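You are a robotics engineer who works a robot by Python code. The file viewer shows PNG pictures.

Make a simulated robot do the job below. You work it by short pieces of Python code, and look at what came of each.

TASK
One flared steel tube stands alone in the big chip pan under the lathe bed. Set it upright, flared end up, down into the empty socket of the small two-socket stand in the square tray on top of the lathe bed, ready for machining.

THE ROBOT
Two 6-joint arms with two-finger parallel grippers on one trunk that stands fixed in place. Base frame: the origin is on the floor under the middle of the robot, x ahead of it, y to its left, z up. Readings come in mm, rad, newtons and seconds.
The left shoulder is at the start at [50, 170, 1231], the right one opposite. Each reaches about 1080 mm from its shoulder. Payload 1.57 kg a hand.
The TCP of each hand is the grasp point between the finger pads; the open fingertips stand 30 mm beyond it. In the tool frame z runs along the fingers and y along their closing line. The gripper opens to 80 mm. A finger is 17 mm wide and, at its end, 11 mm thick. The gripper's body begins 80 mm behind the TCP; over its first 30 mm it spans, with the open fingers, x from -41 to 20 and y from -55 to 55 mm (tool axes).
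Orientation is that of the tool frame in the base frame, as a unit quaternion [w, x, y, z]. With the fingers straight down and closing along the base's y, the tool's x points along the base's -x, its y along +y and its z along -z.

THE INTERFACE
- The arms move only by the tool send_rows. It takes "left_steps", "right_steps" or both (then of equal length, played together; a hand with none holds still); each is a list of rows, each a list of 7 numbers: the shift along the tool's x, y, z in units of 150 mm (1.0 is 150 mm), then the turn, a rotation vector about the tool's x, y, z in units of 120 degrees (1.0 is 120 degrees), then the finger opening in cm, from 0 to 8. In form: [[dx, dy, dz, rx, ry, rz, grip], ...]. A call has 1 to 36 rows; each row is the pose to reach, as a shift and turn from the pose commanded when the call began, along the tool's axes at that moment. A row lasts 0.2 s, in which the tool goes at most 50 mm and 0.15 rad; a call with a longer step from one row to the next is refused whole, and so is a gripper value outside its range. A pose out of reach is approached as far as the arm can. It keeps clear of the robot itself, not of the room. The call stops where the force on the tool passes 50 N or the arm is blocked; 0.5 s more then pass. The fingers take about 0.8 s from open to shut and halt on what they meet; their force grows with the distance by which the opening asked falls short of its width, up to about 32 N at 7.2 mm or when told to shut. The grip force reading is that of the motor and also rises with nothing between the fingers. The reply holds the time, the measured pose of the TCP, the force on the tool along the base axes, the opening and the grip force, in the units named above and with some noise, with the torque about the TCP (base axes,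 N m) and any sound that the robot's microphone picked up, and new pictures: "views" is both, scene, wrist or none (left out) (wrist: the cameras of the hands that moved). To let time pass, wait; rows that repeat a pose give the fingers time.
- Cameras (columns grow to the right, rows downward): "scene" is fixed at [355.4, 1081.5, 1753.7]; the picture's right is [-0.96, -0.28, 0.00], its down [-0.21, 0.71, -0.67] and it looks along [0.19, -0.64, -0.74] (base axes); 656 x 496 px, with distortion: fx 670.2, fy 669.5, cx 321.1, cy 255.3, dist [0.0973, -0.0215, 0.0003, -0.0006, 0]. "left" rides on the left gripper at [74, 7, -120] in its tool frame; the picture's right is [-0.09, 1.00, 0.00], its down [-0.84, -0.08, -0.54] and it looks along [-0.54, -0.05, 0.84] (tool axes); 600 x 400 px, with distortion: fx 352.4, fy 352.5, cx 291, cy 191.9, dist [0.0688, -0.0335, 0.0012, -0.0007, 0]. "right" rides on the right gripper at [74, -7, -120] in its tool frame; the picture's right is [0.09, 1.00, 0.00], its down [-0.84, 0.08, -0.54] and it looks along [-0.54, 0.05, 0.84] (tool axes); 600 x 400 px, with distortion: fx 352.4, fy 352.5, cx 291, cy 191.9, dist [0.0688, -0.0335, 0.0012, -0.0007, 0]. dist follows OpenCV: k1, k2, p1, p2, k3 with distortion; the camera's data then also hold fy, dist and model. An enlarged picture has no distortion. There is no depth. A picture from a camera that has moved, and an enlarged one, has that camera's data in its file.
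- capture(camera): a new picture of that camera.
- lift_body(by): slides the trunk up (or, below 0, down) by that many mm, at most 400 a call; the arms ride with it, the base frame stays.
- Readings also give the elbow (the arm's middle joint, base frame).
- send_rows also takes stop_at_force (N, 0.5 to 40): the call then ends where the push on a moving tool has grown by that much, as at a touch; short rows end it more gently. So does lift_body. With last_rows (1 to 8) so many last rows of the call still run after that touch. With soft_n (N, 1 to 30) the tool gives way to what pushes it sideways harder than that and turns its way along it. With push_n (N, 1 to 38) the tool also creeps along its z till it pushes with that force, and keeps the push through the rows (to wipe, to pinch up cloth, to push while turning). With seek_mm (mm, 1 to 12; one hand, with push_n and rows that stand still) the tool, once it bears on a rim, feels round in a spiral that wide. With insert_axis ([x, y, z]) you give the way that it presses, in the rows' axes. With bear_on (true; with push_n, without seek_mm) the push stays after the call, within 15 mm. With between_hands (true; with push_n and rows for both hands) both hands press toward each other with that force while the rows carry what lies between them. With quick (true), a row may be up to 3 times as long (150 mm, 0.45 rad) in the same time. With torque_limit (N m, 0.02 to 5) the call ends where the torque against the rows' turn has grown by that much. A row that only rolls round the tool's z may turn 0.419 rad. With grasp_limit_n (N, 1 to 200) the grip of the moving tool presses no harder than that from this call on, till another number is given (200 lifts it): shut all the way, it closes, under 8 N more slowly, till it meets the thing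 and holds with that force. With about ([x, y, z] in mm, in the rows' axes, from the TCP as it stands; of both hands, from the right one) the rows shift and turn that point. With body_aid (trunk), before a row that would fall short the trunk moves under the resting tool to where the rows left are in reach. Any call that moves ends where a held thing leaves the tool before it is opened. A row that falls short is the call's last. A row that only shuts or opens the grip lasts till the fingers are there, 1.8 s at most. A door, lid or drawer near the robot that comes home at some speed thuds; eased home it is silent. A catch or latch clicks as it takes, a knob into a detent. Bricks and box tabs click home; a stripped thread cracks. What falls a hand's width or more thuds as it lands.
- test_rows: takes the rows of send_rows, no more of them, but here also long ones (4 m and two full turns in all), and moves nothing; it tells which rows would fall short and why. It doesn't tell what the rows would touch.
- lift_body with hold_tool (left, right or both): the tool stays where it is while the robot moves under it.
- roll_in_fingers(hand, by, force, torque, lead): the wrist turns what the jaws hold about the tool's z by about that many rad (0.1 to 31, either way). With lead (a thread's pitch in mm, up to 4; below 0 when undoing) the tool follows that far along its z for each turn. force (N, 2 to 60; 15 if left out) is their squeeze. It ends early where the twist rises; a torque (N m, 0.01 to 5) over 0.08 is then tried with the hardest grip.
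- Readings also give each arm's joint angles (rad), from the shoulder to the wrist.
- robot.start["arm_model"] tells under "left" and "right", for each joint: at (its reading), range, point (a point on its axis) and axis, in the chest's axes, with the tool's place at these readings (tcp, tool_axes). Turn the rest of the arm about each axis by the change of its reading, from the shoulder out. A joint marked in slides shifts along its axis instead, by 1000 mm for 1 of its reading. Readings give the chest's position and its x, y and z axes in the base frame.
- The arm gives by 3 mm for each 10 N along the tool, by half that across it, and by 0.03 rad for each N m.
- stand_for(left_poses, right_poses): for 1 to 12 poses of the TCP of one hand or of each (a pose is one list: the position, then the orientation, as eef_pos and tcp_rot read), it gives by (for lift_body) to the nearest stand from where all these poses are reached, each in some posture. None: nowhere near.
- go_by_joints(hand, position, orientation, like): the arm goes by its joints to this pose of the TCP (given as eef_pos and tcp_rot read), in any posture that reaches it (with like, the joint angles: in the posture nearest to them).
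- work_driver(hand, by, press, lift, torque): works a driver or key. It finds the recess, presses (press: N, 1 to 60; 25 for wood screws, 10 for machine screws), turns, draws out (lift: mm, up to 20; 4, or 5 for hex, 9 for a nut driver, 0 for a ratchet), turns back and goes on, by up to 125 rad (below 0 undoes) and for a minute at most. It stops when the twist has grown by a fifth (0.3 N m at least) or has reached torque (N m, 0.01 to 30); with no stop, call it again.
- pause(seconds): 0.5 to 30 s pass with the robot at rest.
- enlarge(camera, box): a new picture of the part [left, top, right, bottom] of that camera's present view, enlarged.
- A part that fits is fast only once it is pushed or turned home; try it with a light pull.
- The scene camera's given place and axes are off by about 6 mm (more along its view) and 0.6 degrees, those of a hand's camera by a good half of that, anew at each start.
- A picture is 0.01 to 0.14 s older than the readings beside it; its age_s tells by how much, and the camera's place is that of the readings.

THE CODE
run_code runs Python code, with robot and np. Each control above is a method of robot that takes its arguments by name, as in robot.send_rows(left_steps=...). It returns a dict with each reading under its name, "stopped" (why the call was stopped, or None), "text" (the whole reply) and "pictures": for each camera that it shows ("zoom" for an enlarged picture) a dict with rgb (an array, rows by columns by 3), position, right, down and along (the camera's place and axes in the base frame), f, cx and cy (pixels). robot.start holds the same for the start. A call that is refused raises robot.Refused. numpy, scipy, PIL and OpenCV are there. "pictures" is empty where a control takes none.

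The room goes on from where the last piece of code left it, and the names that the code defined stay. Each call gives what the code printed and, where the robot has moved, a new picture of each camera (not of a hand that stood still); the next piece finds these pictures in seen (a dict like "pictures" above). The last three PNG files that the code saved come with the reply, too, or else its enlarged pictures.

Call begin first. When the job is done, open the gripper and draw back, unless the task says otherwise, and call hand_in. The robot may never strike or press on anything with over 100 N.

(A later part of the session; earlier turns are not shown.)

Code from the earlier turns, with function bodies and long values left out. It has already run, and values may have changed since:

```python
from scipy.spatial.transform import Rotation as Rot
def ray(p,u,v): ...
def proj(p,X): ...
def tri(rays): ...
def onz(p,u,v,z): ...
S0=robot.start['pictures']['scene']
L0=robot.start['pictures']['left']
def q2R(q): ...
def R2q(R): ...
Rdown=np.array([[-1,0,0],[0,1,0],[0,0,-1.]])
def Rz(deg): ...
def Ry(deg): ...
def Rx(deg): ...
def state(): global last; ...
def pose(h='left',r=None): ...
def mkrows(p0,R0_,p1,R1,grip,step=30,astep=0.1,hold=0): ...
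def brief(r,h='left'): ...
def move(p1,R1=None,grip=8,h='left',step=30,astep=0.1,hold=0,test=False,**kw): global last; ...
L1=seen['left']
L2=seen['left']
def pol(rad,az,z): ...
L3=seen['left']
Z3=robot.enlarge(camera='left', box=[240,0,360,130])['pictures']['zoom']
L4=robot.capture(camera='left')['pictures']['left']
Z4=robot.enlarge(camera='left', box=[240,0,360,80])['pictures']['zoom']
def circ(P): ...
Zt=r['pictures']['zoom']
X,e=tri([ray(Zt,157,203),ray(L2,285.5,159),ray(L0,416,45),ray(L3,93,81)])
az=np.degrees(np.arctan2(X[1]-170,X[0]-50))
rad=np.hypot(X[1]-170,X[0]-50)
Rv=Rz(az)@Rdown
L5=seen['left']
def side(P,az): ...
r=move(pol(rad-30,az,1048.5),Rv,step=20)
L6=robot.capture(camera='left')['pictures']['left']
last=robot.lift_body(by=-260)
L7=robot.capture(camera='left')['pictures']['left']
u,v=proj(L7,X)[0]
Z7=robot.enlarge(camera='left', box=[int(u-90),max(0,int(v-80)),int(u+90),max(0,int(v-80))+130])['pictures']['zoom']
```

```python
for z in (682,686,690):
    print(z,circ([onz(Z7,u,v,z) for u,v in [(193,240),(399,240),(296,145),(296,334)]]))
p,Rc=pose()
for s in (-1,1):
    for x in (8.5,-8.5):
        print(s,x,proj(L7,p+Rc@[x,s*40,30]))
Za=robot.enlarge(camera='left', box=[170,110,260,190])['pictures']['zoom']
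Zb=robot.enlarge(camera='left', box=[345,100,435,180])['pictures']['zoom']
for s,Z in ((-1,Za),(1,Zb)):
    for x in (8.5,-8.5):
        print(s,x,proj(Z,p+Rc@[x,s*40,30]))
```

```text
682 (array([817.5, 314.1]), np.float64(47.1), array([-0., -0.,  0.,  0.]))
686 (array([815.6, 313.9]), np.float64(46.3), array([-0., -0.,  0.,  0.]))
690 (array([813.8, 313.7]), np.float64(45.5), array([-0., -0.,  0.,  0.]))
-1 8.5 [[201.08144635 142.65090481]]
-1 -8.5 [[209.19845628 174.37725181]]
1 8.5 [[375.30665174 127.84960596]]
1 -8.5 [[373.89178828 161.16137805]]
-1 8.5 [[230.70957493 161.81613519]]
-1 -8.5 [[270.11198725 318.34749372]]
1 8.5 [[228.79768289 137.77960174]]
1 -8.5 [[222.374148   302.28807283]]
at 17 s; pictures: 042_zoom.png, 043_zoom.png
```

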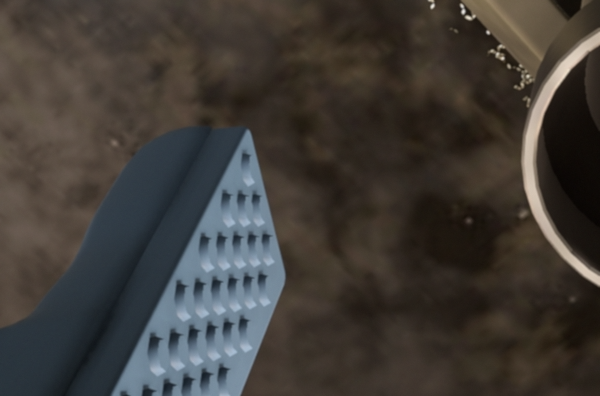

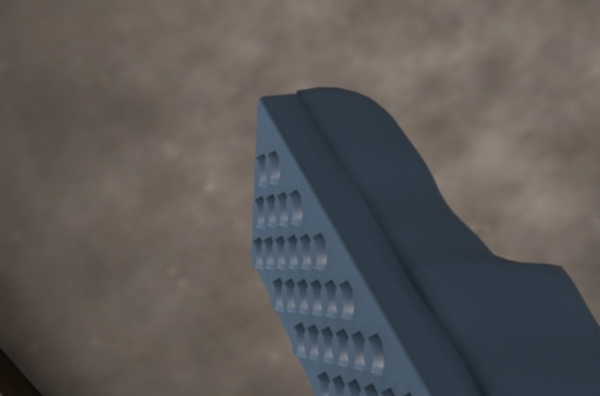

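```python
from scipy.optimize import least_squares
def corr(pic,c):
    q=dict(pic);Rm=np.array([pic['right'],pic['down'],pic['along']]).T
    q['position']=np.array(pic['position'])+Rm@c[:3]
    R2=Rm@Rot.from_rotvec(c[3:6]).as_matrix()
    q['right'],q['down'],q['along']=R2.T
    return q
p7,Rc7=pose()
# tool pose consistent with the picture's stated camera pose
camR=np.array([L7['right'],L7['down'],L7['along']]).T
print('cam in tool',Rc7.T@(L7['position']-p7),(Rc7.T@camR).T.round(3))
obs={'tube':[(L0,416,45),(L1,383,23),(L2,285.5,159),(L3,93,81),(Zt,157,203),(L5,166.5,106),(L6,293,59),(Z7,296,239.5)],
     'sock':[(L2,556,23),(Z3,296,112),(Z4,305,168)],
     'ring':[(L2,521,185),(L3,270.5,186),(L4,263,232)],
     'bolt':[(L2,505,214),(L3,254,208.5),(L4,241.5,258.5),(L5,411,230.5)]}
fing=[(Za,248,129,[8.5,-40,30]),(Za,286,280,[-8.5,-40,30]),(Zb,261,98,[8.5,40,30]),(Zb,252,262,[-8.5,40,30])]
keys=list(obs)
def res(x):
    c=x[:6];out=[]
    for i,k in enumerate(keys):
        P=x[6+3*i:9+3*i]
        for pic,u,v in obs[k]:
            out+=list((proj(corr(pic,c),P)[0]-[u,v])*352/pic['f']/1.0)
    for pic,u,v,T in fing:
        out+=list((proj(corr(pic,c),p7+Rc7@T)[0]-[u,v])*352/pic['f']/1.5)
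    out+=list(c[:3]/3.0)+list(c[3:]/0.006)
    return np.array(out)
x0=np.r_[np.zeros(6),815,315,686,573,575,905,762,646,845,808,642,840]
s=least_squares(res,x0,x_scale=np.r_[1,1,1,.003,.003,.003,np.ones(12)])
C=s.x[:6];print(C.round(4));print(dict(zip(keys,s.x[6:].reshape(-1,3).round(1))));print(s.fun.round(1))
TUBE=s.x[6:9];SOCK=s.x[9:12]
for z in (TUBE[2],):
    print(z,circ([onz(corr(Z7,C),u,v,z) for u,v in [(193,240),(399,240),(296,145),(296,334)]]))
print(circ([onz(corr(Z4,C),u,v,SOCK[2]) for u,v in [(155,170),(455,160),(305,333),(305,4)]]))
```

```text
cam in tool [  74.25442019    8.14303321 -120.00230036] [[-0.092  0.996  0.002]
 [-0.836 -0.076 -0.543]
 [-0.541 -0.052  0.84 ]]
[-1.6977e+00  3.5975e+00  2.2360e+00  2.3000e-03 -3.3000e-03  3.6000e-03]
{'tube': array([819.2, 312.2, 683.5]), 'sock': array([577. , 575.3, 904.6]), 'ring': array([767.4, 646. , 838.7]), 'bolt': array([814.8, 643.9, 832.6])}
[-0.5  0.1 -0.1  0.3  0.2  0.5  0.6 -0.4 -0.1 -0.3 -1.3 -0.1  1.   0.3
  0.4 -0.2  0.   0.2  0.2 -1.2 -0.1  0.7 -0.2 -0.3  0.4 -0.3 -0.2  0.5
  0.3 -0.4  0.4 -0.6  0.1  0.7 -0.7  0.1  0.  -0.5  0.2  0.8 -0.4 -0.3
 -0.1  0.4 -0.6  1.2  0.7  0.4 -0.5  0.6]
683.4874195510803 (array([820.6, 312. ]), np.float64(46.8), array([ 0.,  0., -0., -0.]))
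(array([577.3, 575.6]), np.float64(43.2), array([-0., -0.,  0.,  0.]))
at 17 s; pictures: none, as the robot has not moved
```

```python
def avgpose(n=3,h='left'):
    global last
    P=[];Q=[]
    for i in range(n):
        r=robot.pause(seconds=0.5);p,R=pose(h,r);P.append(p);Q.append(R)
    last=r
    return np.mean(P,0),Rot.from_matrix(np.array(Q)).mean().as_matrix()
def hmove(xy,R1=None,grip=8,step=20,**kw):
    global last
    p0,Rc=avgpose(2)
    if R1 is None: R1=Rc
    rows=mkrows(p0,Rc,[xy[0],xy[1],p0[2]],R1,grip,step,0.06,kw.pop('hold',1))
    t=robot.test_rows(left_steps=rows)
    if 'every row' not in t['text']:
        print(t['text']);return None
    r=robot.send_rows(left_steps=rows,**kw);last=r;brief(r)
    if 'out of reach' in r['text']: print(r['text'])
    return r
TUBE=np.array([820.3,312,683.5])
Rg=Rz(10.5)@Rdown
hmove(TUBE[:2],Rg)
last=robot.lift_body(by=-62);brief(last)
L8=robot.capture(camera='left')['pictures']['left']
print(proj(corr(L8,C),TUBE))
Z8=robot.enlarge(camera='left', box=[170,40,420,210])['pictures']['zoom']
```

```text
t 18.7 pos [817.  313.2 787.5] z [ 0.004  0.    -1.   ] y [-0.177  0.984 -0.   ] F [-0.2, 0.8, 0.3] M [0.02, -0.01, -0.02] gap 80.1 gf 0.0 q [0.183, 0.0, 0.192, 0.187, 0.0, -1.566, -0.007] stopped None
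t 19.8 pos [818.2 312.6 725.3] z [ 0.004  0.    -1.   ] y [-0.177  0.984 -0.   ] F [-0.6, 0.8, -1.1] M [-0.02, 0.02, -0.02] gap 80.1 gf 0.0 q [0.183, 0.0, 0.19, 0.187, 0.0, -1.564, -0.005] stopped None
[[295.72119173 135.89154993]]
at 20 s; pictures: scene, right, left, 050_zoom.png
```

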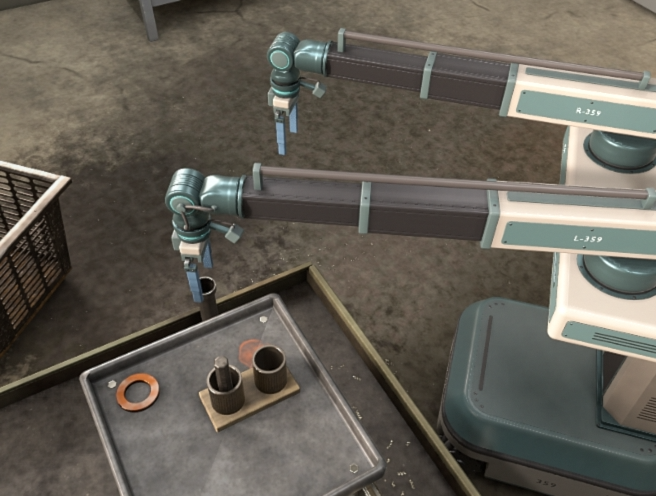

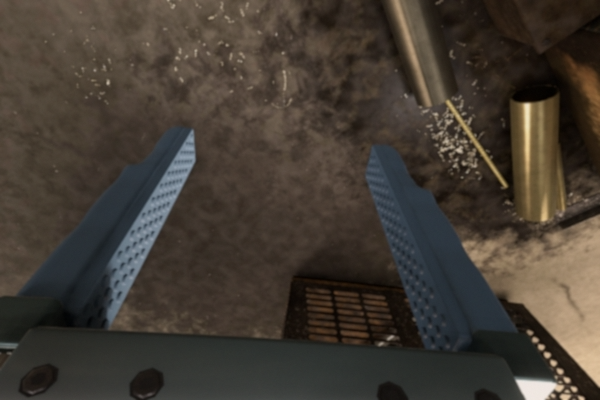

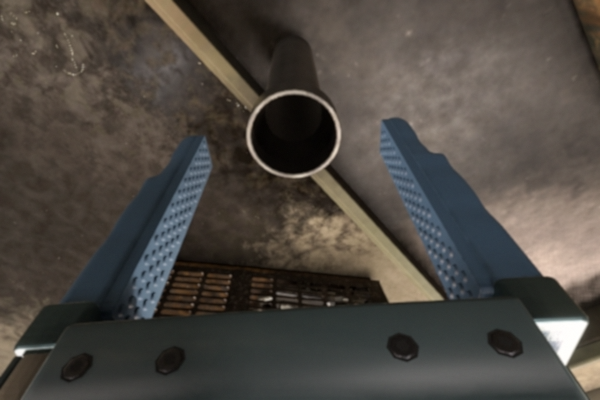

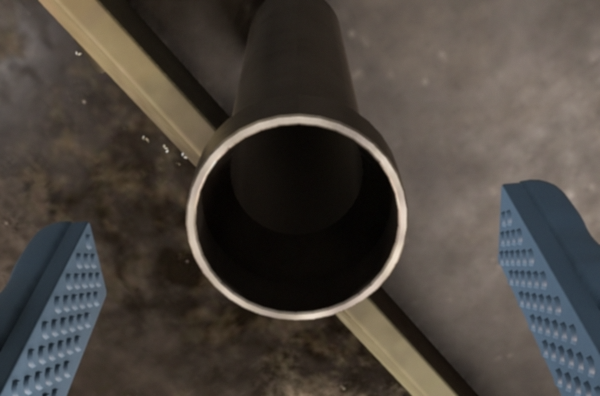

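```python
for z in (681,683.5,686):
    print(z,circ([onz(corr(Z8,C),u,v,z) for u,v in [(186,218),(408,218),(297,114),(297,321)]]))
print(avgpose())
last=robot.lift_body(by=-54,stop_at_force=4);brief(last)
L9=robot.capture(camera='left')['pictures']['left']
Z9=robot.enlarge(camera='scene', box=[160,230,260,330])['pictures']['zoom']
```

```text
681 (array([822.3, 311.2]), np.float64(47.8), array([-0.1, -0.1,  0.1,  0.1]))
683.5 (array([821.2, 311.1]), np.float64(47.0), array([-0.1, -0.1,  0.1,  0.1]))
686 (array([820., 311.]), np.float64(46.3), array([-0.1, -0.1,  0.1,  0.1]))
(array([817.2       , 311.36666667, 727.1       ]), array([[-9.84139144e-01, -1.77297574e-01,  5.97632272e-03],
       [-1.77297574e-01,  9.84157144e-01,  5.34028838e-04],
       [-5.97632272e-03, -5.34028838e-04, -9.99981999e-01]]))
t 25.2 pos [817.9 311.6 673. ] z [ 0.006  0.001 -1.   ] y [-0.177  0.984 -0.001] F [-0.7, -0.7, 0.2] M [0.03, 0.01, -0.01] gap 80.1 gf 0.1 q [0.183, 0.0, 0.19, 0.187, 0.0, -1.564, -0.005] stopped None
at 25 s; pictures: scene, right, left, 057_zoom.png
```

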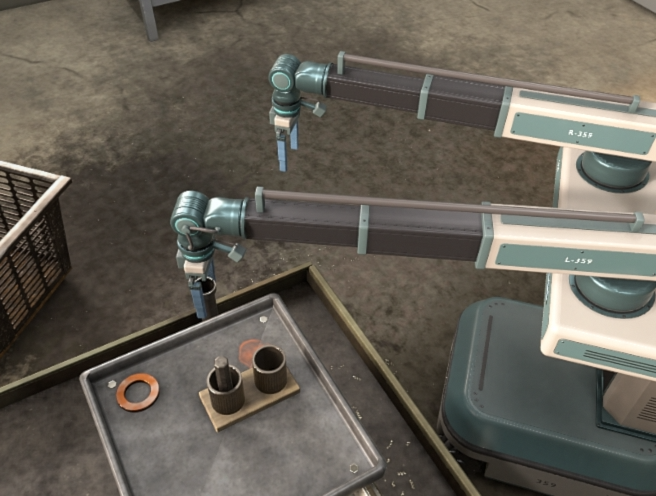

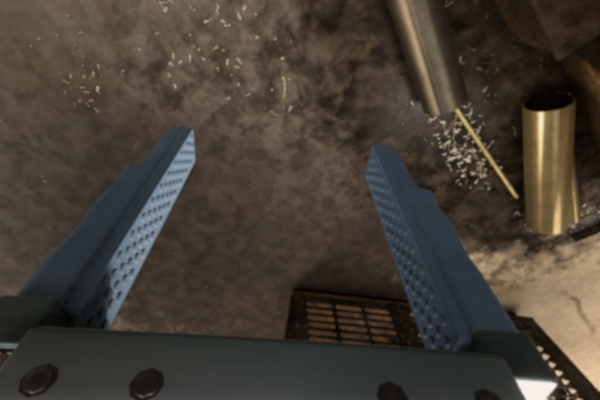

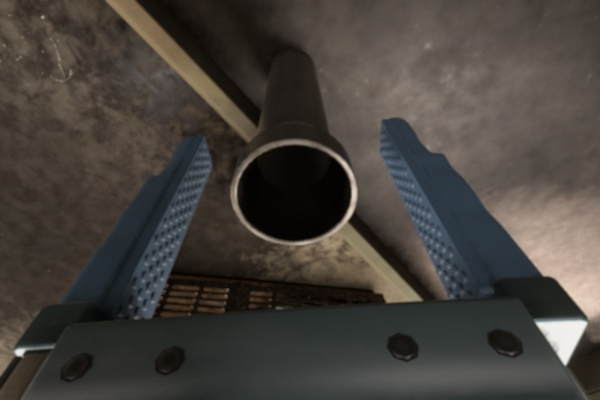

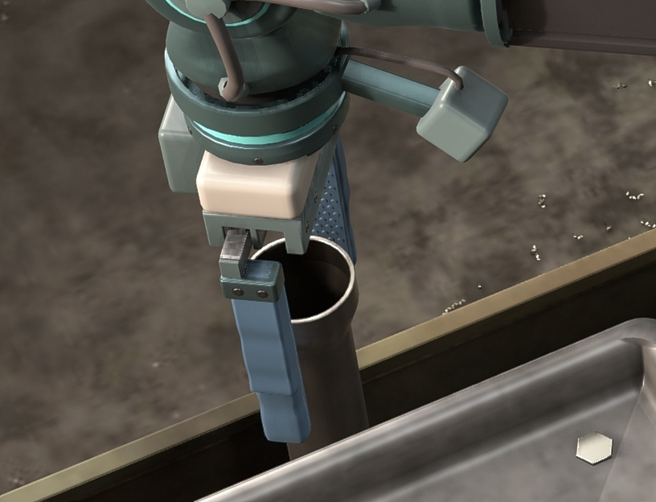

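```python
p,Rc=avgpose(2)
for z in (681,683.5,686):
    c=circ([onz(corr(L9,C),u,v,z) for u,v in [(230,193),(358,190),(294,139),(294,246)]])
    print(z,c,Rc.T@(np.r_[c[0],z]-p))
print(p)
rows=[[-3.2/150,0,0,0,0,0,8]]*2
last=robot.send_rows(left_steps=rows);brief(last)
print(avgpose(2))
Z10=robot.enlarge(camera='left', box=[170,100,420,270])['pictures']['zoom']
```

```text
681 (array([821.9, 311.5]), np.float64(48.2), array([-0., -0.,  0.,  0.])) [-3.96544213 -0.81177144 -7.7760077 ]
683.5 (array([820.2, 311.4]), np.float64(47.1), array([-0., -0.,  0.,  0.])) [ -2.28961664  -0.61011635 -10.28617585]
686 (array([818.5, 311.2]), np.float64(46.0), array([-0., -0.,  0.,  0.])) [ -0.59606139  -0.50687697 -12.79639741]
[817.9 311.6 673.2]
t 27.0 pos [821.1 313.  672.4] z [ 0.004  0.    -1.   ] y [-0.177  0.984 -0.   ] F [-0.9, -1.4, -0.8] M [-0.03, 0.0, 0.01] gap 80.1 gf 0.1 q [0.183, 0.0, 0.194, 0.188, 0.0, -1.566, -0.007] stopped None
(array([821.1, 312.9, 672.4]), array([[-9.84139144e-01, -1.77297574e-01,  5.97632272e-03],
       [-1.77297574e-01,  9.84157144e-01,  5.34028838e-04],
       [-5.97632272e-03, -5.34028838e-04, -9.99981999e-01]]))
at 28 s; pictures: scene, left, 064_zoom.png
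```

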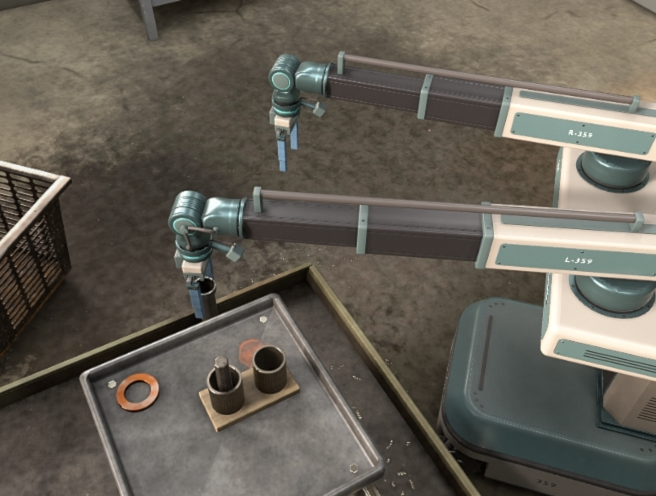

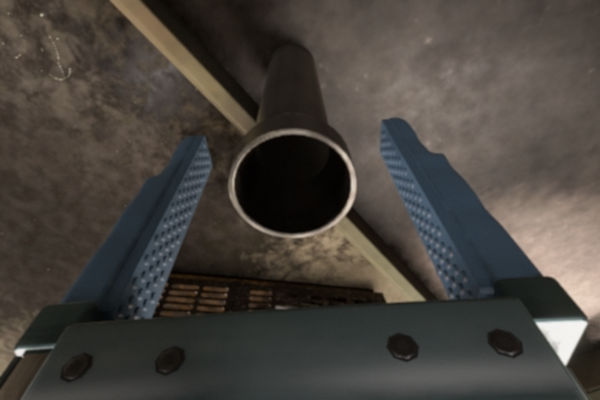

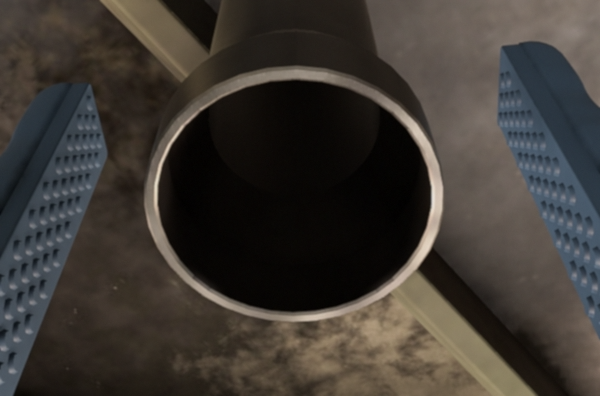

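```python
F0=robot.pause(seconds=1.0)['left_wrist_force'];print(F0)
rows=[[0,-1.2/150,0,0,0,0,g] for g in (8,7,6,5.4,5.0,4.6,4.2,3.8,3.0,0,0)]
last=robot.send_rows(left_steps=rows);brief(last)
state();brief(last)
Z11=robot.enlarge(camera='left', box=[170,30,420,260])['pictures']['zoom']
```

```text
[-0.4, -0.5, -0.5]
t 31.8 pos [821.6 313.1 672. ] z [-0.004 -0.    -1.   ] y [-0.177  0.984  0.   ] F [-0.9, -0.1, -0.6] M [0.03, 0.0, 0.0] gap 46.4 gf 32.3 q [0.182, 0.0, 0.194, 0.19, 0.0, -1.573, -0.005] stopped None
t 32.3 pos [821.7 313.1 672. ] z [-0.004 -0.    -1.   ] y [-0.177  0.984  0.   ] F [-1.3, -0.1, 0.2] M [-0.03, 0.06, -0.01] gap 46.4 gf 32.0 q [0.182, 0.0, 0.194, 0.19, 0.0, -1.573, -0.005] stopped None
at 32 s; pictures: scene, left, 069_zoom.png
```

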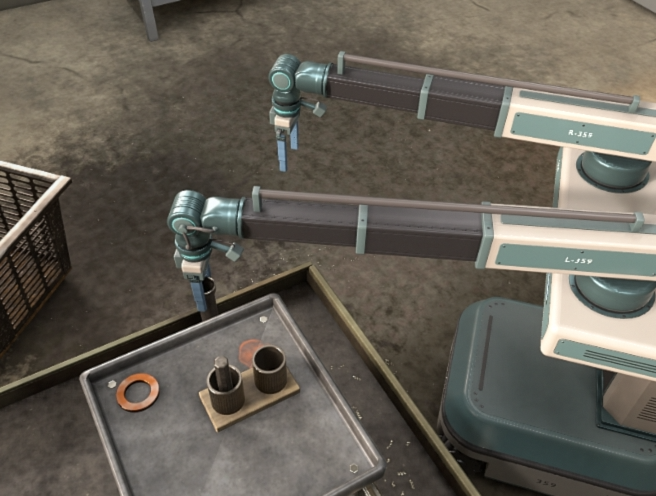

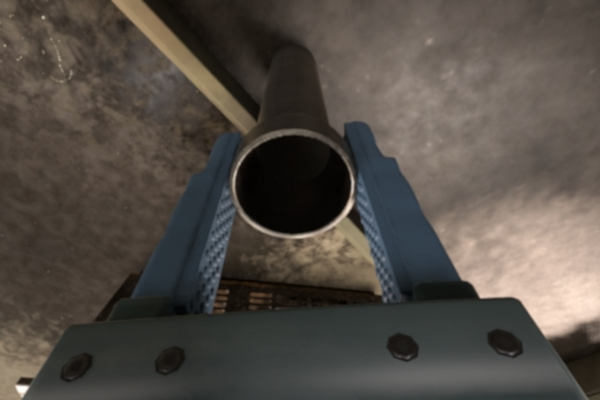

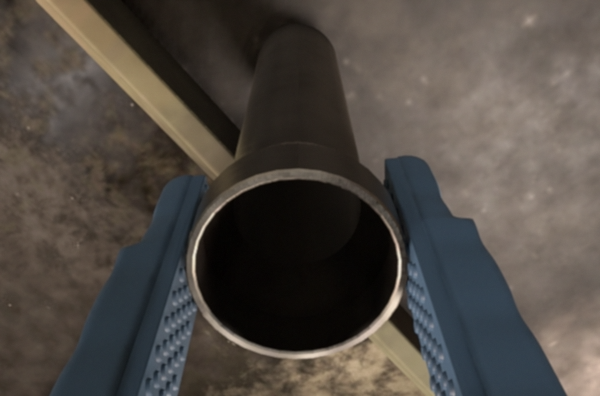

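```python
last=robot.lift_body(by=30,stop_at_force=20);brief(last)
last=robot.pause(seconds=1.5);brief(last)
Z12=robot.enlarge(camera='left', box=[170,30,420,260])['pictures']['zoom']
```

```text
t 34.6 pos [821.  310.7 702.3] z [-0.002 -0.    -1.   ] y [-0.177  0.984  0.   ] F [0.2, -0.3, -2.0] M [-0.01, 0.01, -0.03] gap 46.4 gf 31.8 q [0.182, 0.0, 0.194, 0.19, 0.0, -1.571, -0.003] stopped None
t 36.1 pos [821.  310.7 702.2] z [-0.002 -0.    -1.   ] y [-0.177  0.984  0.   ] F [0.1, 0.3, -3.0] M [0.0, -0.02, 0.02] gap 46.4 gf 31.5 q [0.182, 0.0, 0.194, 0.19, 0.0, -1.571, -0.003] stopped None
at 36 s; pictures: scene, right, left, 073_zoom.png
```

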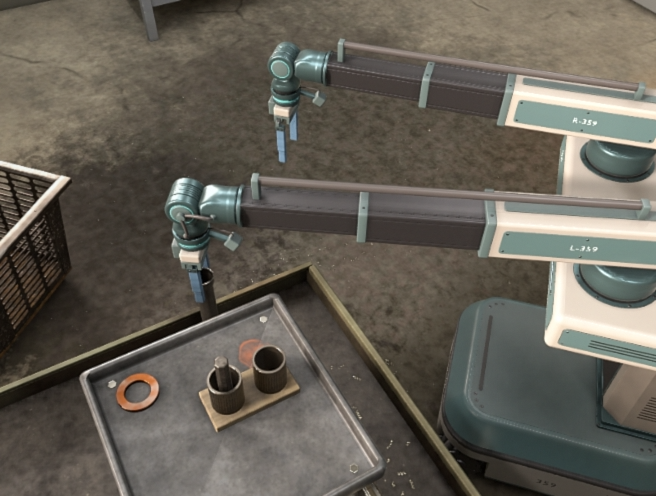

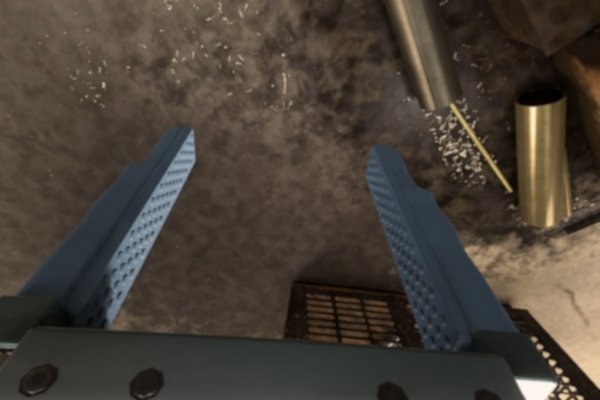

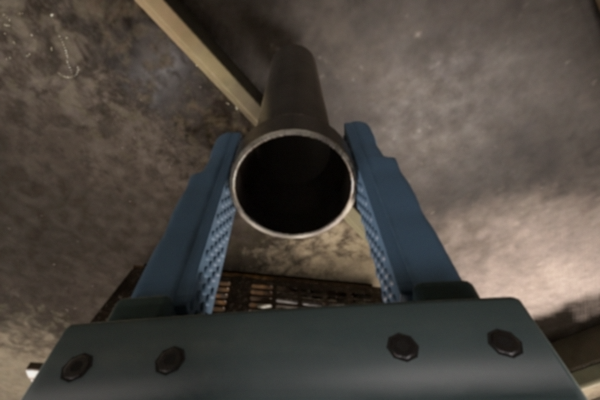

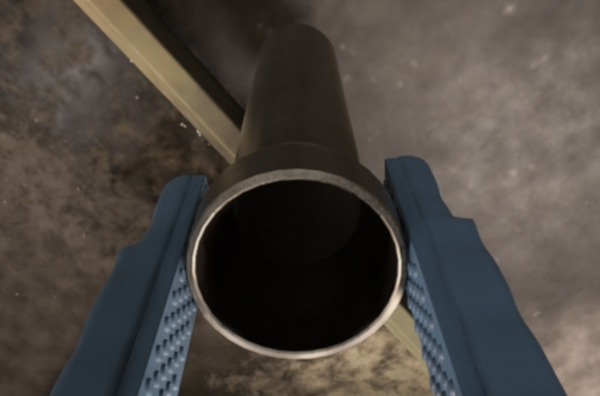

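```python
last=robot.lift_body(by=220);brief(last)
last=robot.lift_body(by=220);brief(last)
last=robot.pause(seconds=1.0);brief(last)
p,Rc=pose()
Z13=robot.enlarge(camera='left', box=[170,30,420,260])['pictures']['zoom']
print(proj(S0,[p,p-[0,0,160]]))
```

```text
t 39.0 pos [822.5 311.4 923.2] z [-0.002 -0.    -1.   ] y [-0.177  0.984  0.   ] F [0.3, 0.6, -2.7] M [0.0, 0.01, 0.0] gap 46.4 gf 32.3 q [0.182, 0.0, 0.194, 0.19, 0.0, -1.571, -0.003] stopped None
t 42.0 pos [ 822.8  311.9 1142.8] z [-0.002 -0.    -1.   ] y [-0.177  0.984  0.   ] F [0.4, 0.2, -2.4] M [-0.01, 0.01, 0.05] gap 46.4 gf 31.9 q [0.183, 0.0, 0.194, 0.19, 0.0, -1.571, -0.005] stopped None
t 43.0 pos [ 822.3  311.7 1142.9] z [-0.002 -0.    -1.   ] y [-0.177  0.984  0.   ] F [0.7, -0.4, -3.2] M [-0.01, -0.02, -0.01] gap 46.3 gf 31.7 q [0.183, 0.0, 0.194, 0.19, 0.0, -1.571, -0.005] stopped None
[[170.11617981  99.86925363]
 [186.29850664 178.87673228]]
at 43 s; pictures: scene, right, left, 078_zoom.png
```

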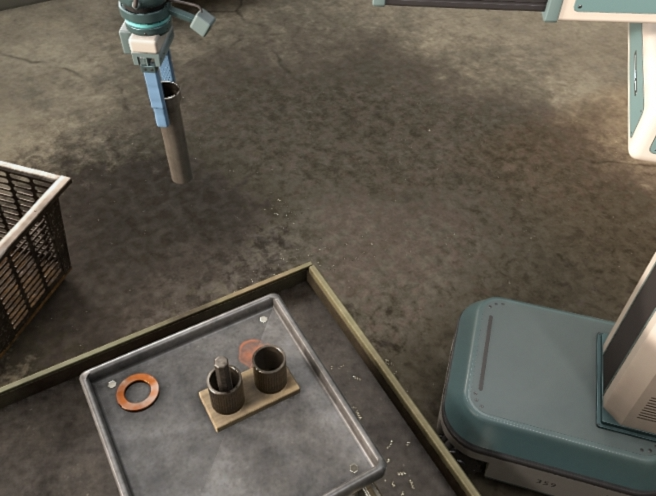

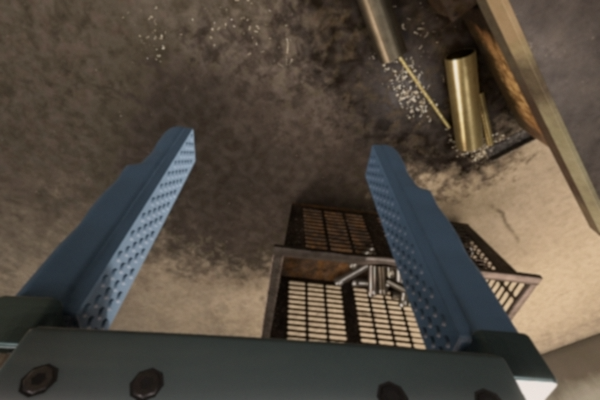

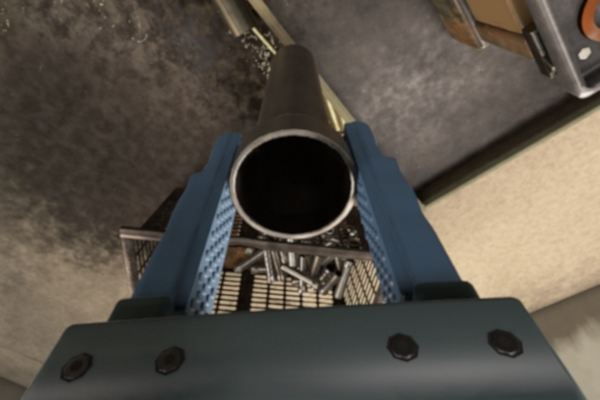

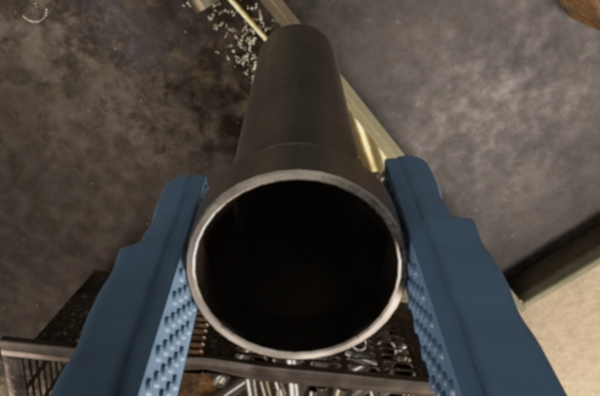

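```python
Zs0=robot.enlarge(camera='scene', box=[110,60,240,200])['pictures']['zoom']
SOCK=np.array([577.2,575.5,904.6])
Rs=Rz(37.5)@Rdown
r=hmove(SOCK[:2],Rs,grip=0,step=15)
print(avgpose())
Z14=robot.enlarge(camera='left', box=[220,0,370,110])['pictures']['zoom']
Zs1=robot.enlarge(camera='scene', box=[180,220,340,420])['pictures']['zoom']
```

```text
t 49.4 pos [ 576.2  576.4 1142.5] z [ 0.001 -0.004 -1.   ] y [-0.608  0.794 -0.004] F [-0.2, 1.4, -3.2] M [0.0, 0.01, -0.02] gap 46.3 gf 31.3 q [0.66, 0.0, 0.133, 0.129, 0.005, -1.571, -0.005] stopped None
(array([ 576.56666667,  576.        , 1142.5       ]), array([[-0.79388791, -0.60806278,  0.00128419],
       [-0.60806278,  0.79387991, -0.00378855],
       [ 0.00128419, -0.00378855, -0.999992  ]]))
at 51 s; pictures: scene, left, 080_zoom.png, 088_zoom.png, 089_zoom.png
```

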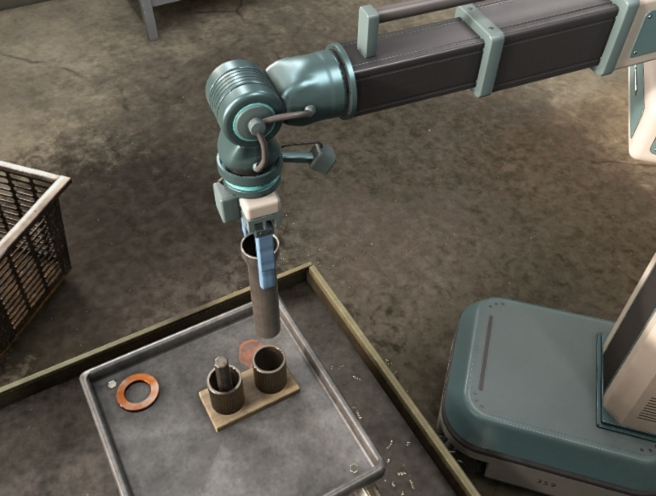

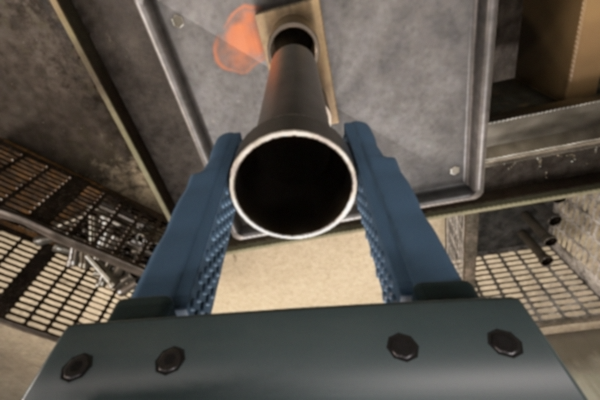

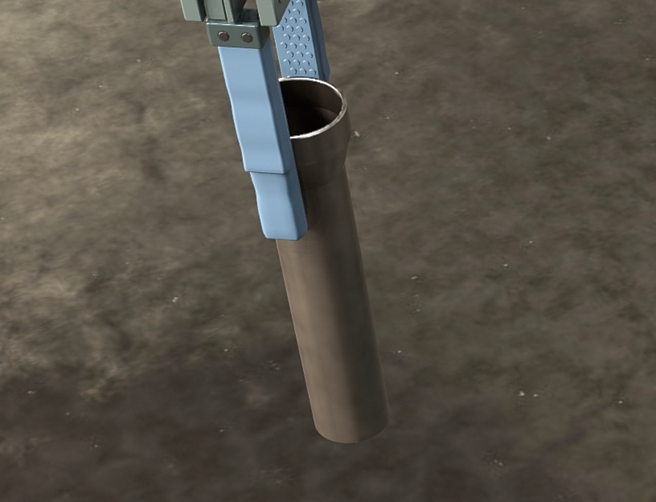

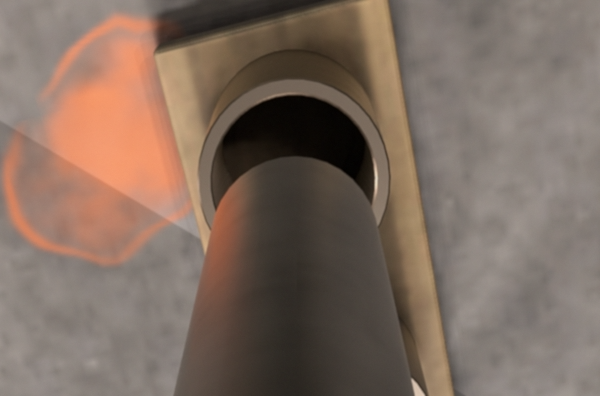

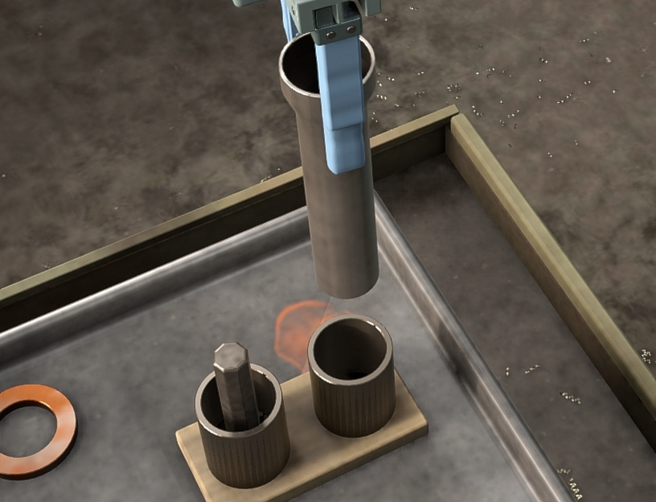

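```python
Zc=corr(Z14,C)
print('sock',circ([onz(Zc,u,v,904.6) for u,v in [(199,170),(389,168),(295,79),(207,222),(381,220)]]))
for z in (975,980,985,990):
    print('end',z,circ([onz(Zc,u,v,z) for u,v in [(295,156),(240,178),(350,178),(217,215),(374,212)]]))
last=robot.lift_body(by=-60,stop_at_force=4);brief(last)
print(avgpose(2))
Z15=robot.enlarge(camera='left', box=[235,10,355,100])['pictures']['zoom']
Zs2=robot.enlarge(camera='scene', box=[215,315,325,400])['pictures']['zoom']
```

```text
sock (array([575.9, 576.5]), np.float64(50.2), array([-0. ,  0.1, -0. ,  0. , -0.1]))
end 975 (array([574.8, 575.9]), np.float64(36.1), array([ 0.1,  0.1, -0.2, -0.1,  0.1]))
end 980 (array([573.8, 575.2]), np.float64(35.5), array([ 0.1,  0.1, -0.1, -0.1,  0.1]))
end 985 (array([572.8, 574.6]), np.float64(34.8), array([ 0.1,  0.1, -0.1, -0.1,  0.1]))
end 990 (array([571.8, 573.9]), np.float64(34.2), array([ 0. ,  0.1, -0.1, -0.1,  0.1]))
t 55.1 pos [ 576.2  574.8 1083.5] z [ 0.001 -0.004 -1.   ] y [-0.608  0.794 -0.004] F [-0.3, 0.0, -3.7] M [0.01, -0.03, 0.0] gap 46.3 gf 31.6 q [0.66, 0.0, 0.133, 0.129, 0.003, -1.571, -0.005] stopped None
(array([ 576.1,  574.7, 1083.5]), array([[-0.79388791, -0.60806278,  0.00128419],
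       [-0.60806278,  0.79387991, -0.00378855],
       [ 0.00128419, -0.00378855, -0.999992  ]]))
at 56 s; pictures: scene, right, left, 094_zoom.png, 095_zoom.png
```

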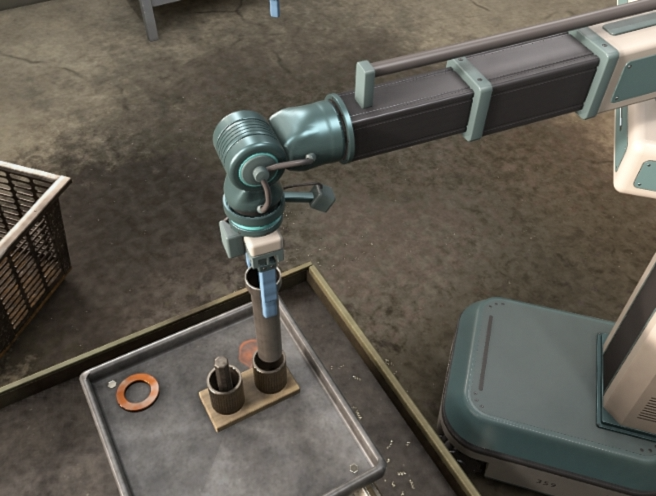

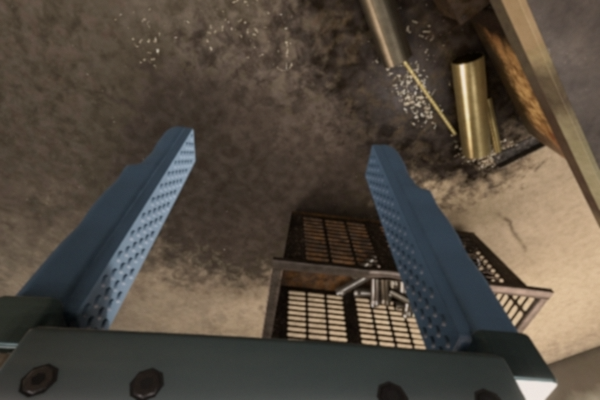

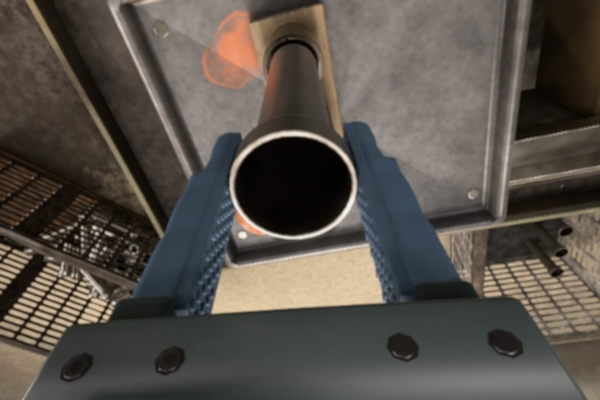

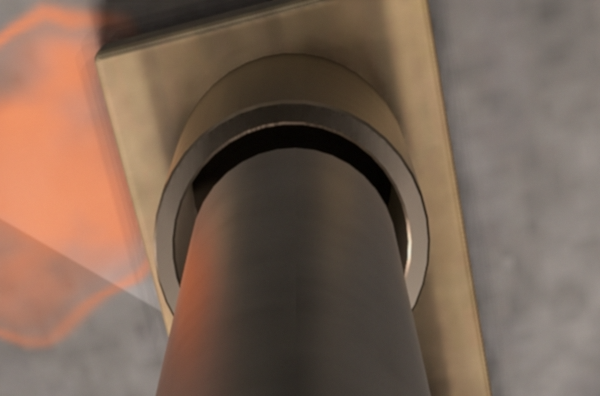

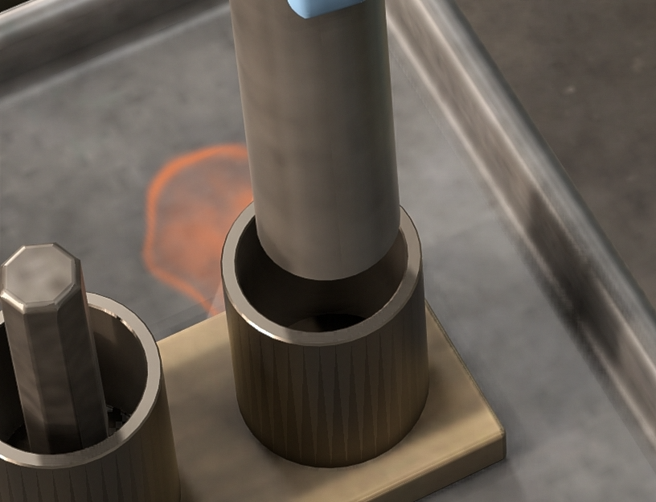

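```python
Zc=corr(Z15,C)
sw=circ([onz(Zc,u,v,904.6) for u,v in [(156,235),(430,232),(295,102),(170,308),(414,305),(200,138),(390,142)]])
ss=circ([onz(Zs2,u,v,909) for u,v in [(220,262),(423,255),(322,347),(253,203),(402,206)]])
print(sw,ss)
for h in (10,15,20,25):
    a=circ([onz(Zc,u,v,904.6+h) for u,v in [(295,148),(225,175),(365,177),(197,218),(393,215)]])
    b=circ([onz(Zs2,u,v,909+h) for u,v in [(257,228),(399,222),(328,281),(278,263),(378,262)]])
    print(h,a[0]-sw[0],a[1],b[0]-ss[0],b[1])
```

```text
(array([577.3, 575.4]), np.float64(50.1), array([-0.1,  0.2, -0.2,  0.1, -0.2,  0. ,  0.1])) (array([585.3, 572.8]), np.float64(50.8), array([ 0.2,  0. , -0.1, -0.2,  0.1]))
10 [-0.5  0.1] 37.4 [-0.4 -5.7] 35.5
15 [-1.6 -0.5] 36.8 [-1.7 -2.6] 35.3
20 [-2.6 -1.2] 36.1 [-3.1  0.5] 35.0
25 [-3.6 -1.9] 35.5 [-4.5  3.6] 34.8
at 56 s; pictures: none, as the robot has not moved
```

```python
p,Rc=avgpose(2)
d=Rc.T@np.array([2.3,1.0,0])
last=robot.send_rows(left_steps=[[d[0]/150,d[1]/150,0,0,0,0,0]]*2);brief(last)
print(avgpose(2)[0]-p)
last=robot.lift_body(by=-35,stop_at_force=3);brief(last)
last=robot.pause(seconds=1);brief(last)
Z16=robot.enlarge(camera='left', box=[235,10,355,100])['pictures']['zoom']
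Zs3=robot.enlarge(camera='scene', box=[215,315,325,400])['pictures']['zoom']
```

```text
t 57.9 pos [ 577.9  576.2 1082.6] z [ 0.001 -0.004 -1.   ] y [-0.608  0.794 -0.004] F [-0.7, 0.1, -2.6] M [0.02, -0.03, 0.0] gap 46.3 gf 32.1 q [0.658, 0.0, 0.133, 0.131, 0.003, -1.571, -0.003] stopped None
[ 1.7  1.6 -0.9]
t 61.6 pos [ 576.7  576.1 1048.3] z [ 0.001 -0.004 -1.   ] y [-0.608  0.794 -0.004] F [-0.4, 0.0, -2.6] M [0.02, -0.04, 0.03] gap 46.3 gf 32.3 q [0.658, 0.0, 0.134, 0.131, 0.003, -1.571, -0.003] stopped None
t 62.6 pos [ 576.6  576.  1048.4] z [ 0.001 -0.004 -1.   ] y [-0.608  0.794 -0.004] F [-0.5, 0.1, -2.4] M [-0.04, 0.05, 0.02] gap 46.3 gf 31.7 q [0.658, 0.0, 0.134, 0.131, 0.003, -1.571, -0.003] stopped None
at 63 s; pictures: scene, right, left, 104_zoom.png, 105_zoom.png
```

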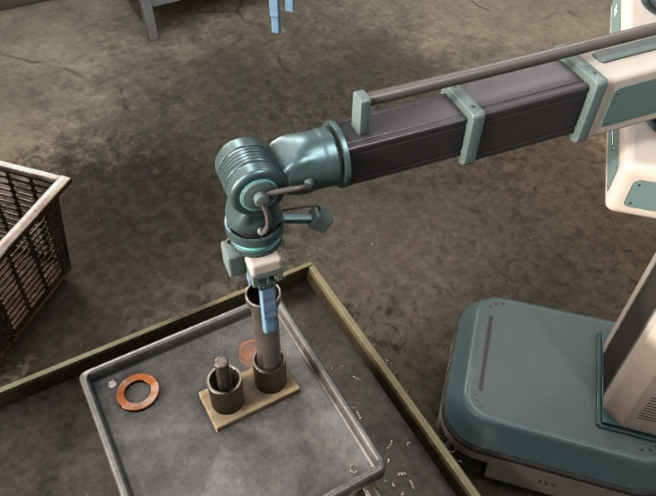

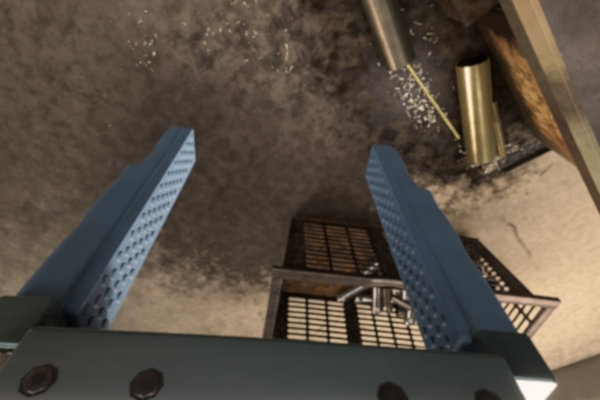

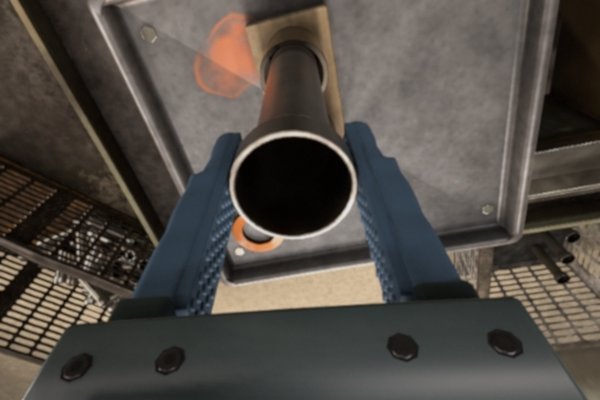

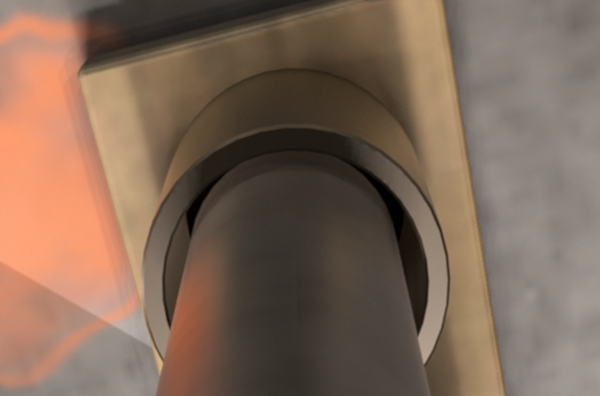

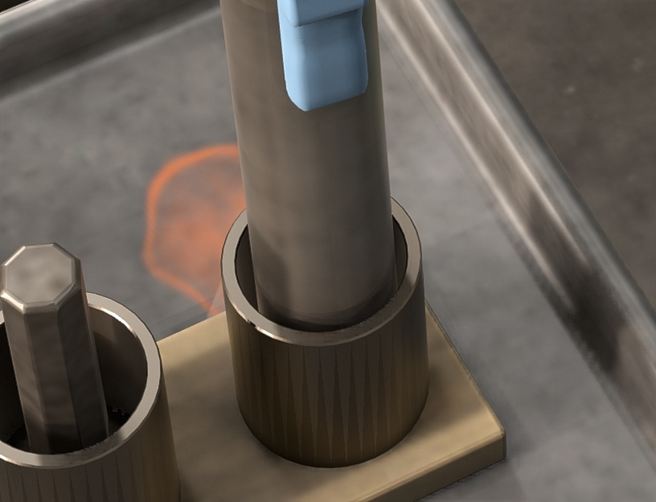

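```python
last=robot.lift_body(by=-32,stop_at_force=3);brief(last)
for i in range(10):
    last=robot.pause(seconds=0.8)
    f=last['left_wrist_force'];print(last['left_eef_pos'],f)
    if f[2]>-0.8: break
    last=robot.lift_body(by=-2,stop_at_force=2.5)
    if last['stopped']: print(last['stopped'])
last=robot.pause(seconds=1);brief(last)
Z17=robot.enlarge(camera='left', box=[170,30,420,260])['pictures']['zoom']
Zs4=robot.enlarge(camera='scene', box=[185,280,345,420])['pictures']['zoom']
```

```text
t 65.1 pos [ 577.4  575.8 1016.2] z [ 0.001 -0.004 -1.   ] y [-0.608  0.794 -0.004] F [0.3, -0.6, -2.9] M [0.03, -0.04, -0.04] gap 46.3 gf 31.9 q [0.658, 0.0, 0.133, 0.129, 0.003, -1.569, -0.003] stopped None
[577.5, 575.7, 1016.4] [0.1, -0.1, -2.8]
[578.2, 576.3, 1015.4] [-0.4, 0.3, -2.8]
[577.5, 576.4, 1012.8] [-0.8, 0.6, -3.1]
[577.4, 576.0, 1009.6] [0.0, 0.2, -3.2]
[577.6, 576.2, 1007.7] [-0.2, 0.1, -4.2]
the force on the tool changed by as much as was asked; the commanded pose is now the measured one
[577.9, 576.2, 1007.1] [-0.1, 0.9, -3.1]
the force on the tool changed by as much as was asked; the commanded pose is now the measured one
[577.7, 576.3, 1006.7] [0.5, 0.0, -3.1]
the force on the tool changed by as much as was asked; the commanded pose is now the measured one
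[578.0, 576.2, 1006.6] [0.1, 0.5, -2.6]
the force on the tool changed by as much as was asked; the commanded pose is now the measured one
[578.0, 576.6, 1007.3] [0.1, 0.7, -3.0]
the force on the tool changed by as much as was asked; the commanded pose is now the measured one
[578.3, 576.5, 1007.2] [-0.4, 0.1, -3.6]
the force on the tool changed by as much as was asked; the commanded pose is now the measured one
t 83.2 pos [ 578.6  575.3 1005.5] z [ 0.001 -0.004 -1.   ] y [-0.608  0.794 -0.004] F [0.2, 1.1, -3.0] M [-0.01, 0.0, -0.04] gap 46.4 gf 31.4 q [0.656, 0.0, 0.134, 0.131, 0.003, -1.571, -0.002] stopped None
at 83 s; pictures: scene, right, left, 129_zoom.png, 130_zoom.png
```

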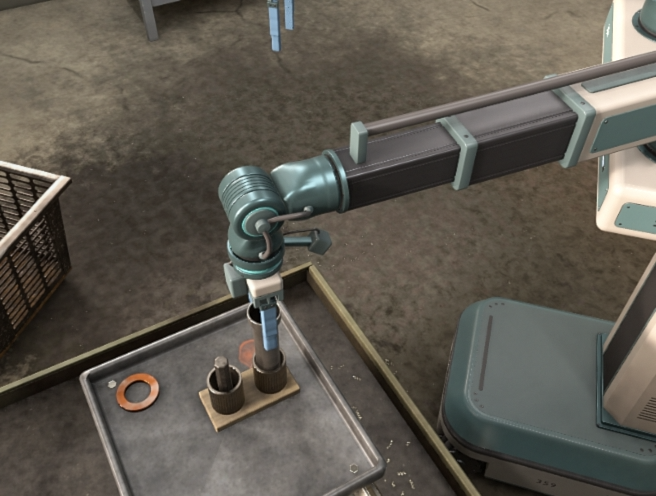

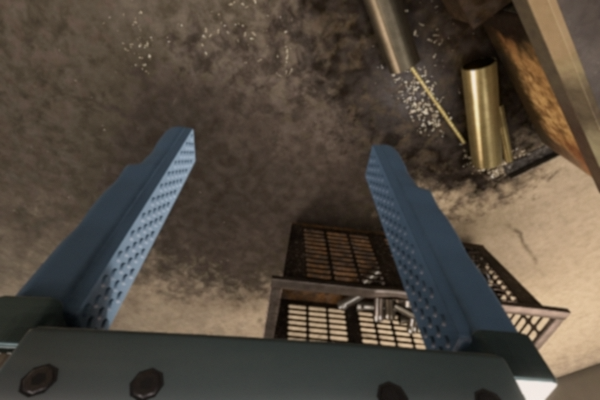

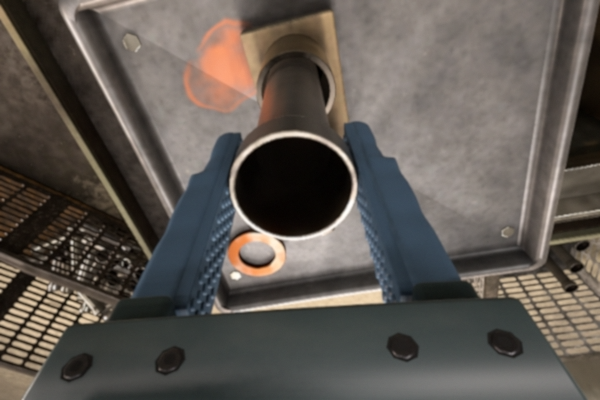

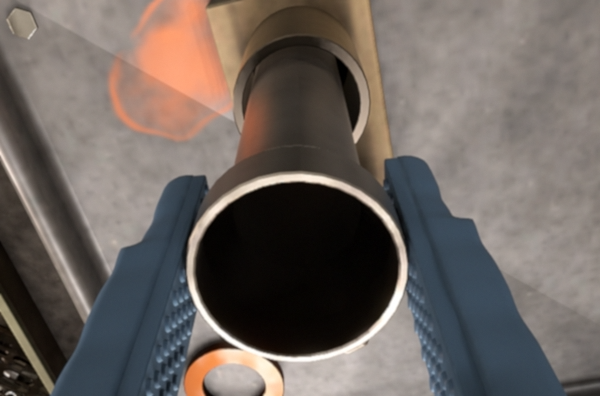

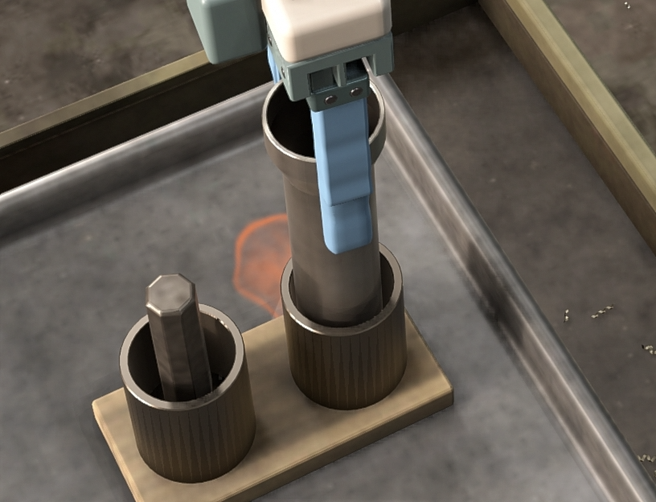

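```python
for i in range(3):
    last=robot.lift_body(by=-1);brief(last)
    last=robot.pause(seconds=1);brief(last)
    if last['left_wrist_force'][2]>-0.8: break
```

```text
t 84.0 pos [ 579.   574.9 1005.2] z [-0.001 -0.004 -1.   ] y [-0.608  0.794 -0.003] F [0.3, 1.4, -3.6] M [0.03, 0.06, 0.01] gap 46.4 gf 31.8 q [0.654, 0.0, 0.134, 0.131, 0.002, -1.571, 0.0] stopped None
t 85.0 pos [ 579.   574.9 1005.2] z [-0.001 -0.004 -1.   ] y [-0.608  0.794 -0.003] F [0.2, 1.0, -3.5] M [0.0, 0.02, 0.03] gap 46.4 gf 31.4 q [0.654, 0.0, 0.134, 0.131, 0.003, -1.571, -0.002] stopped None
t 85.7 pos [ 578.8  574.9 1004.9] z [ 0.  0. -1.] y [-0.61   0.793  0.   ] F [1.1, 1.3, 14.0] M [0.01, 0.02, 0.1] gap 46.4 gf 31.4 q [0.656, 0.0, 0.134, 0.131, 0.002, -1.571, 0.002] stopped None
t 86.7 pos [ 577.9  575.3 1005.9] z [ 0.  0. -1.] y [-0.61   0.793  0.   ] F [1.5, 1.3, 14.6] M [-0.01, 0.06, 0.1] gap 46.4 gf 30.6 q [0.656, 0.0, 0.134, 0.131, 0.002, -1.571, 0.003] stopped None
at 87 s; pictures: scene
```

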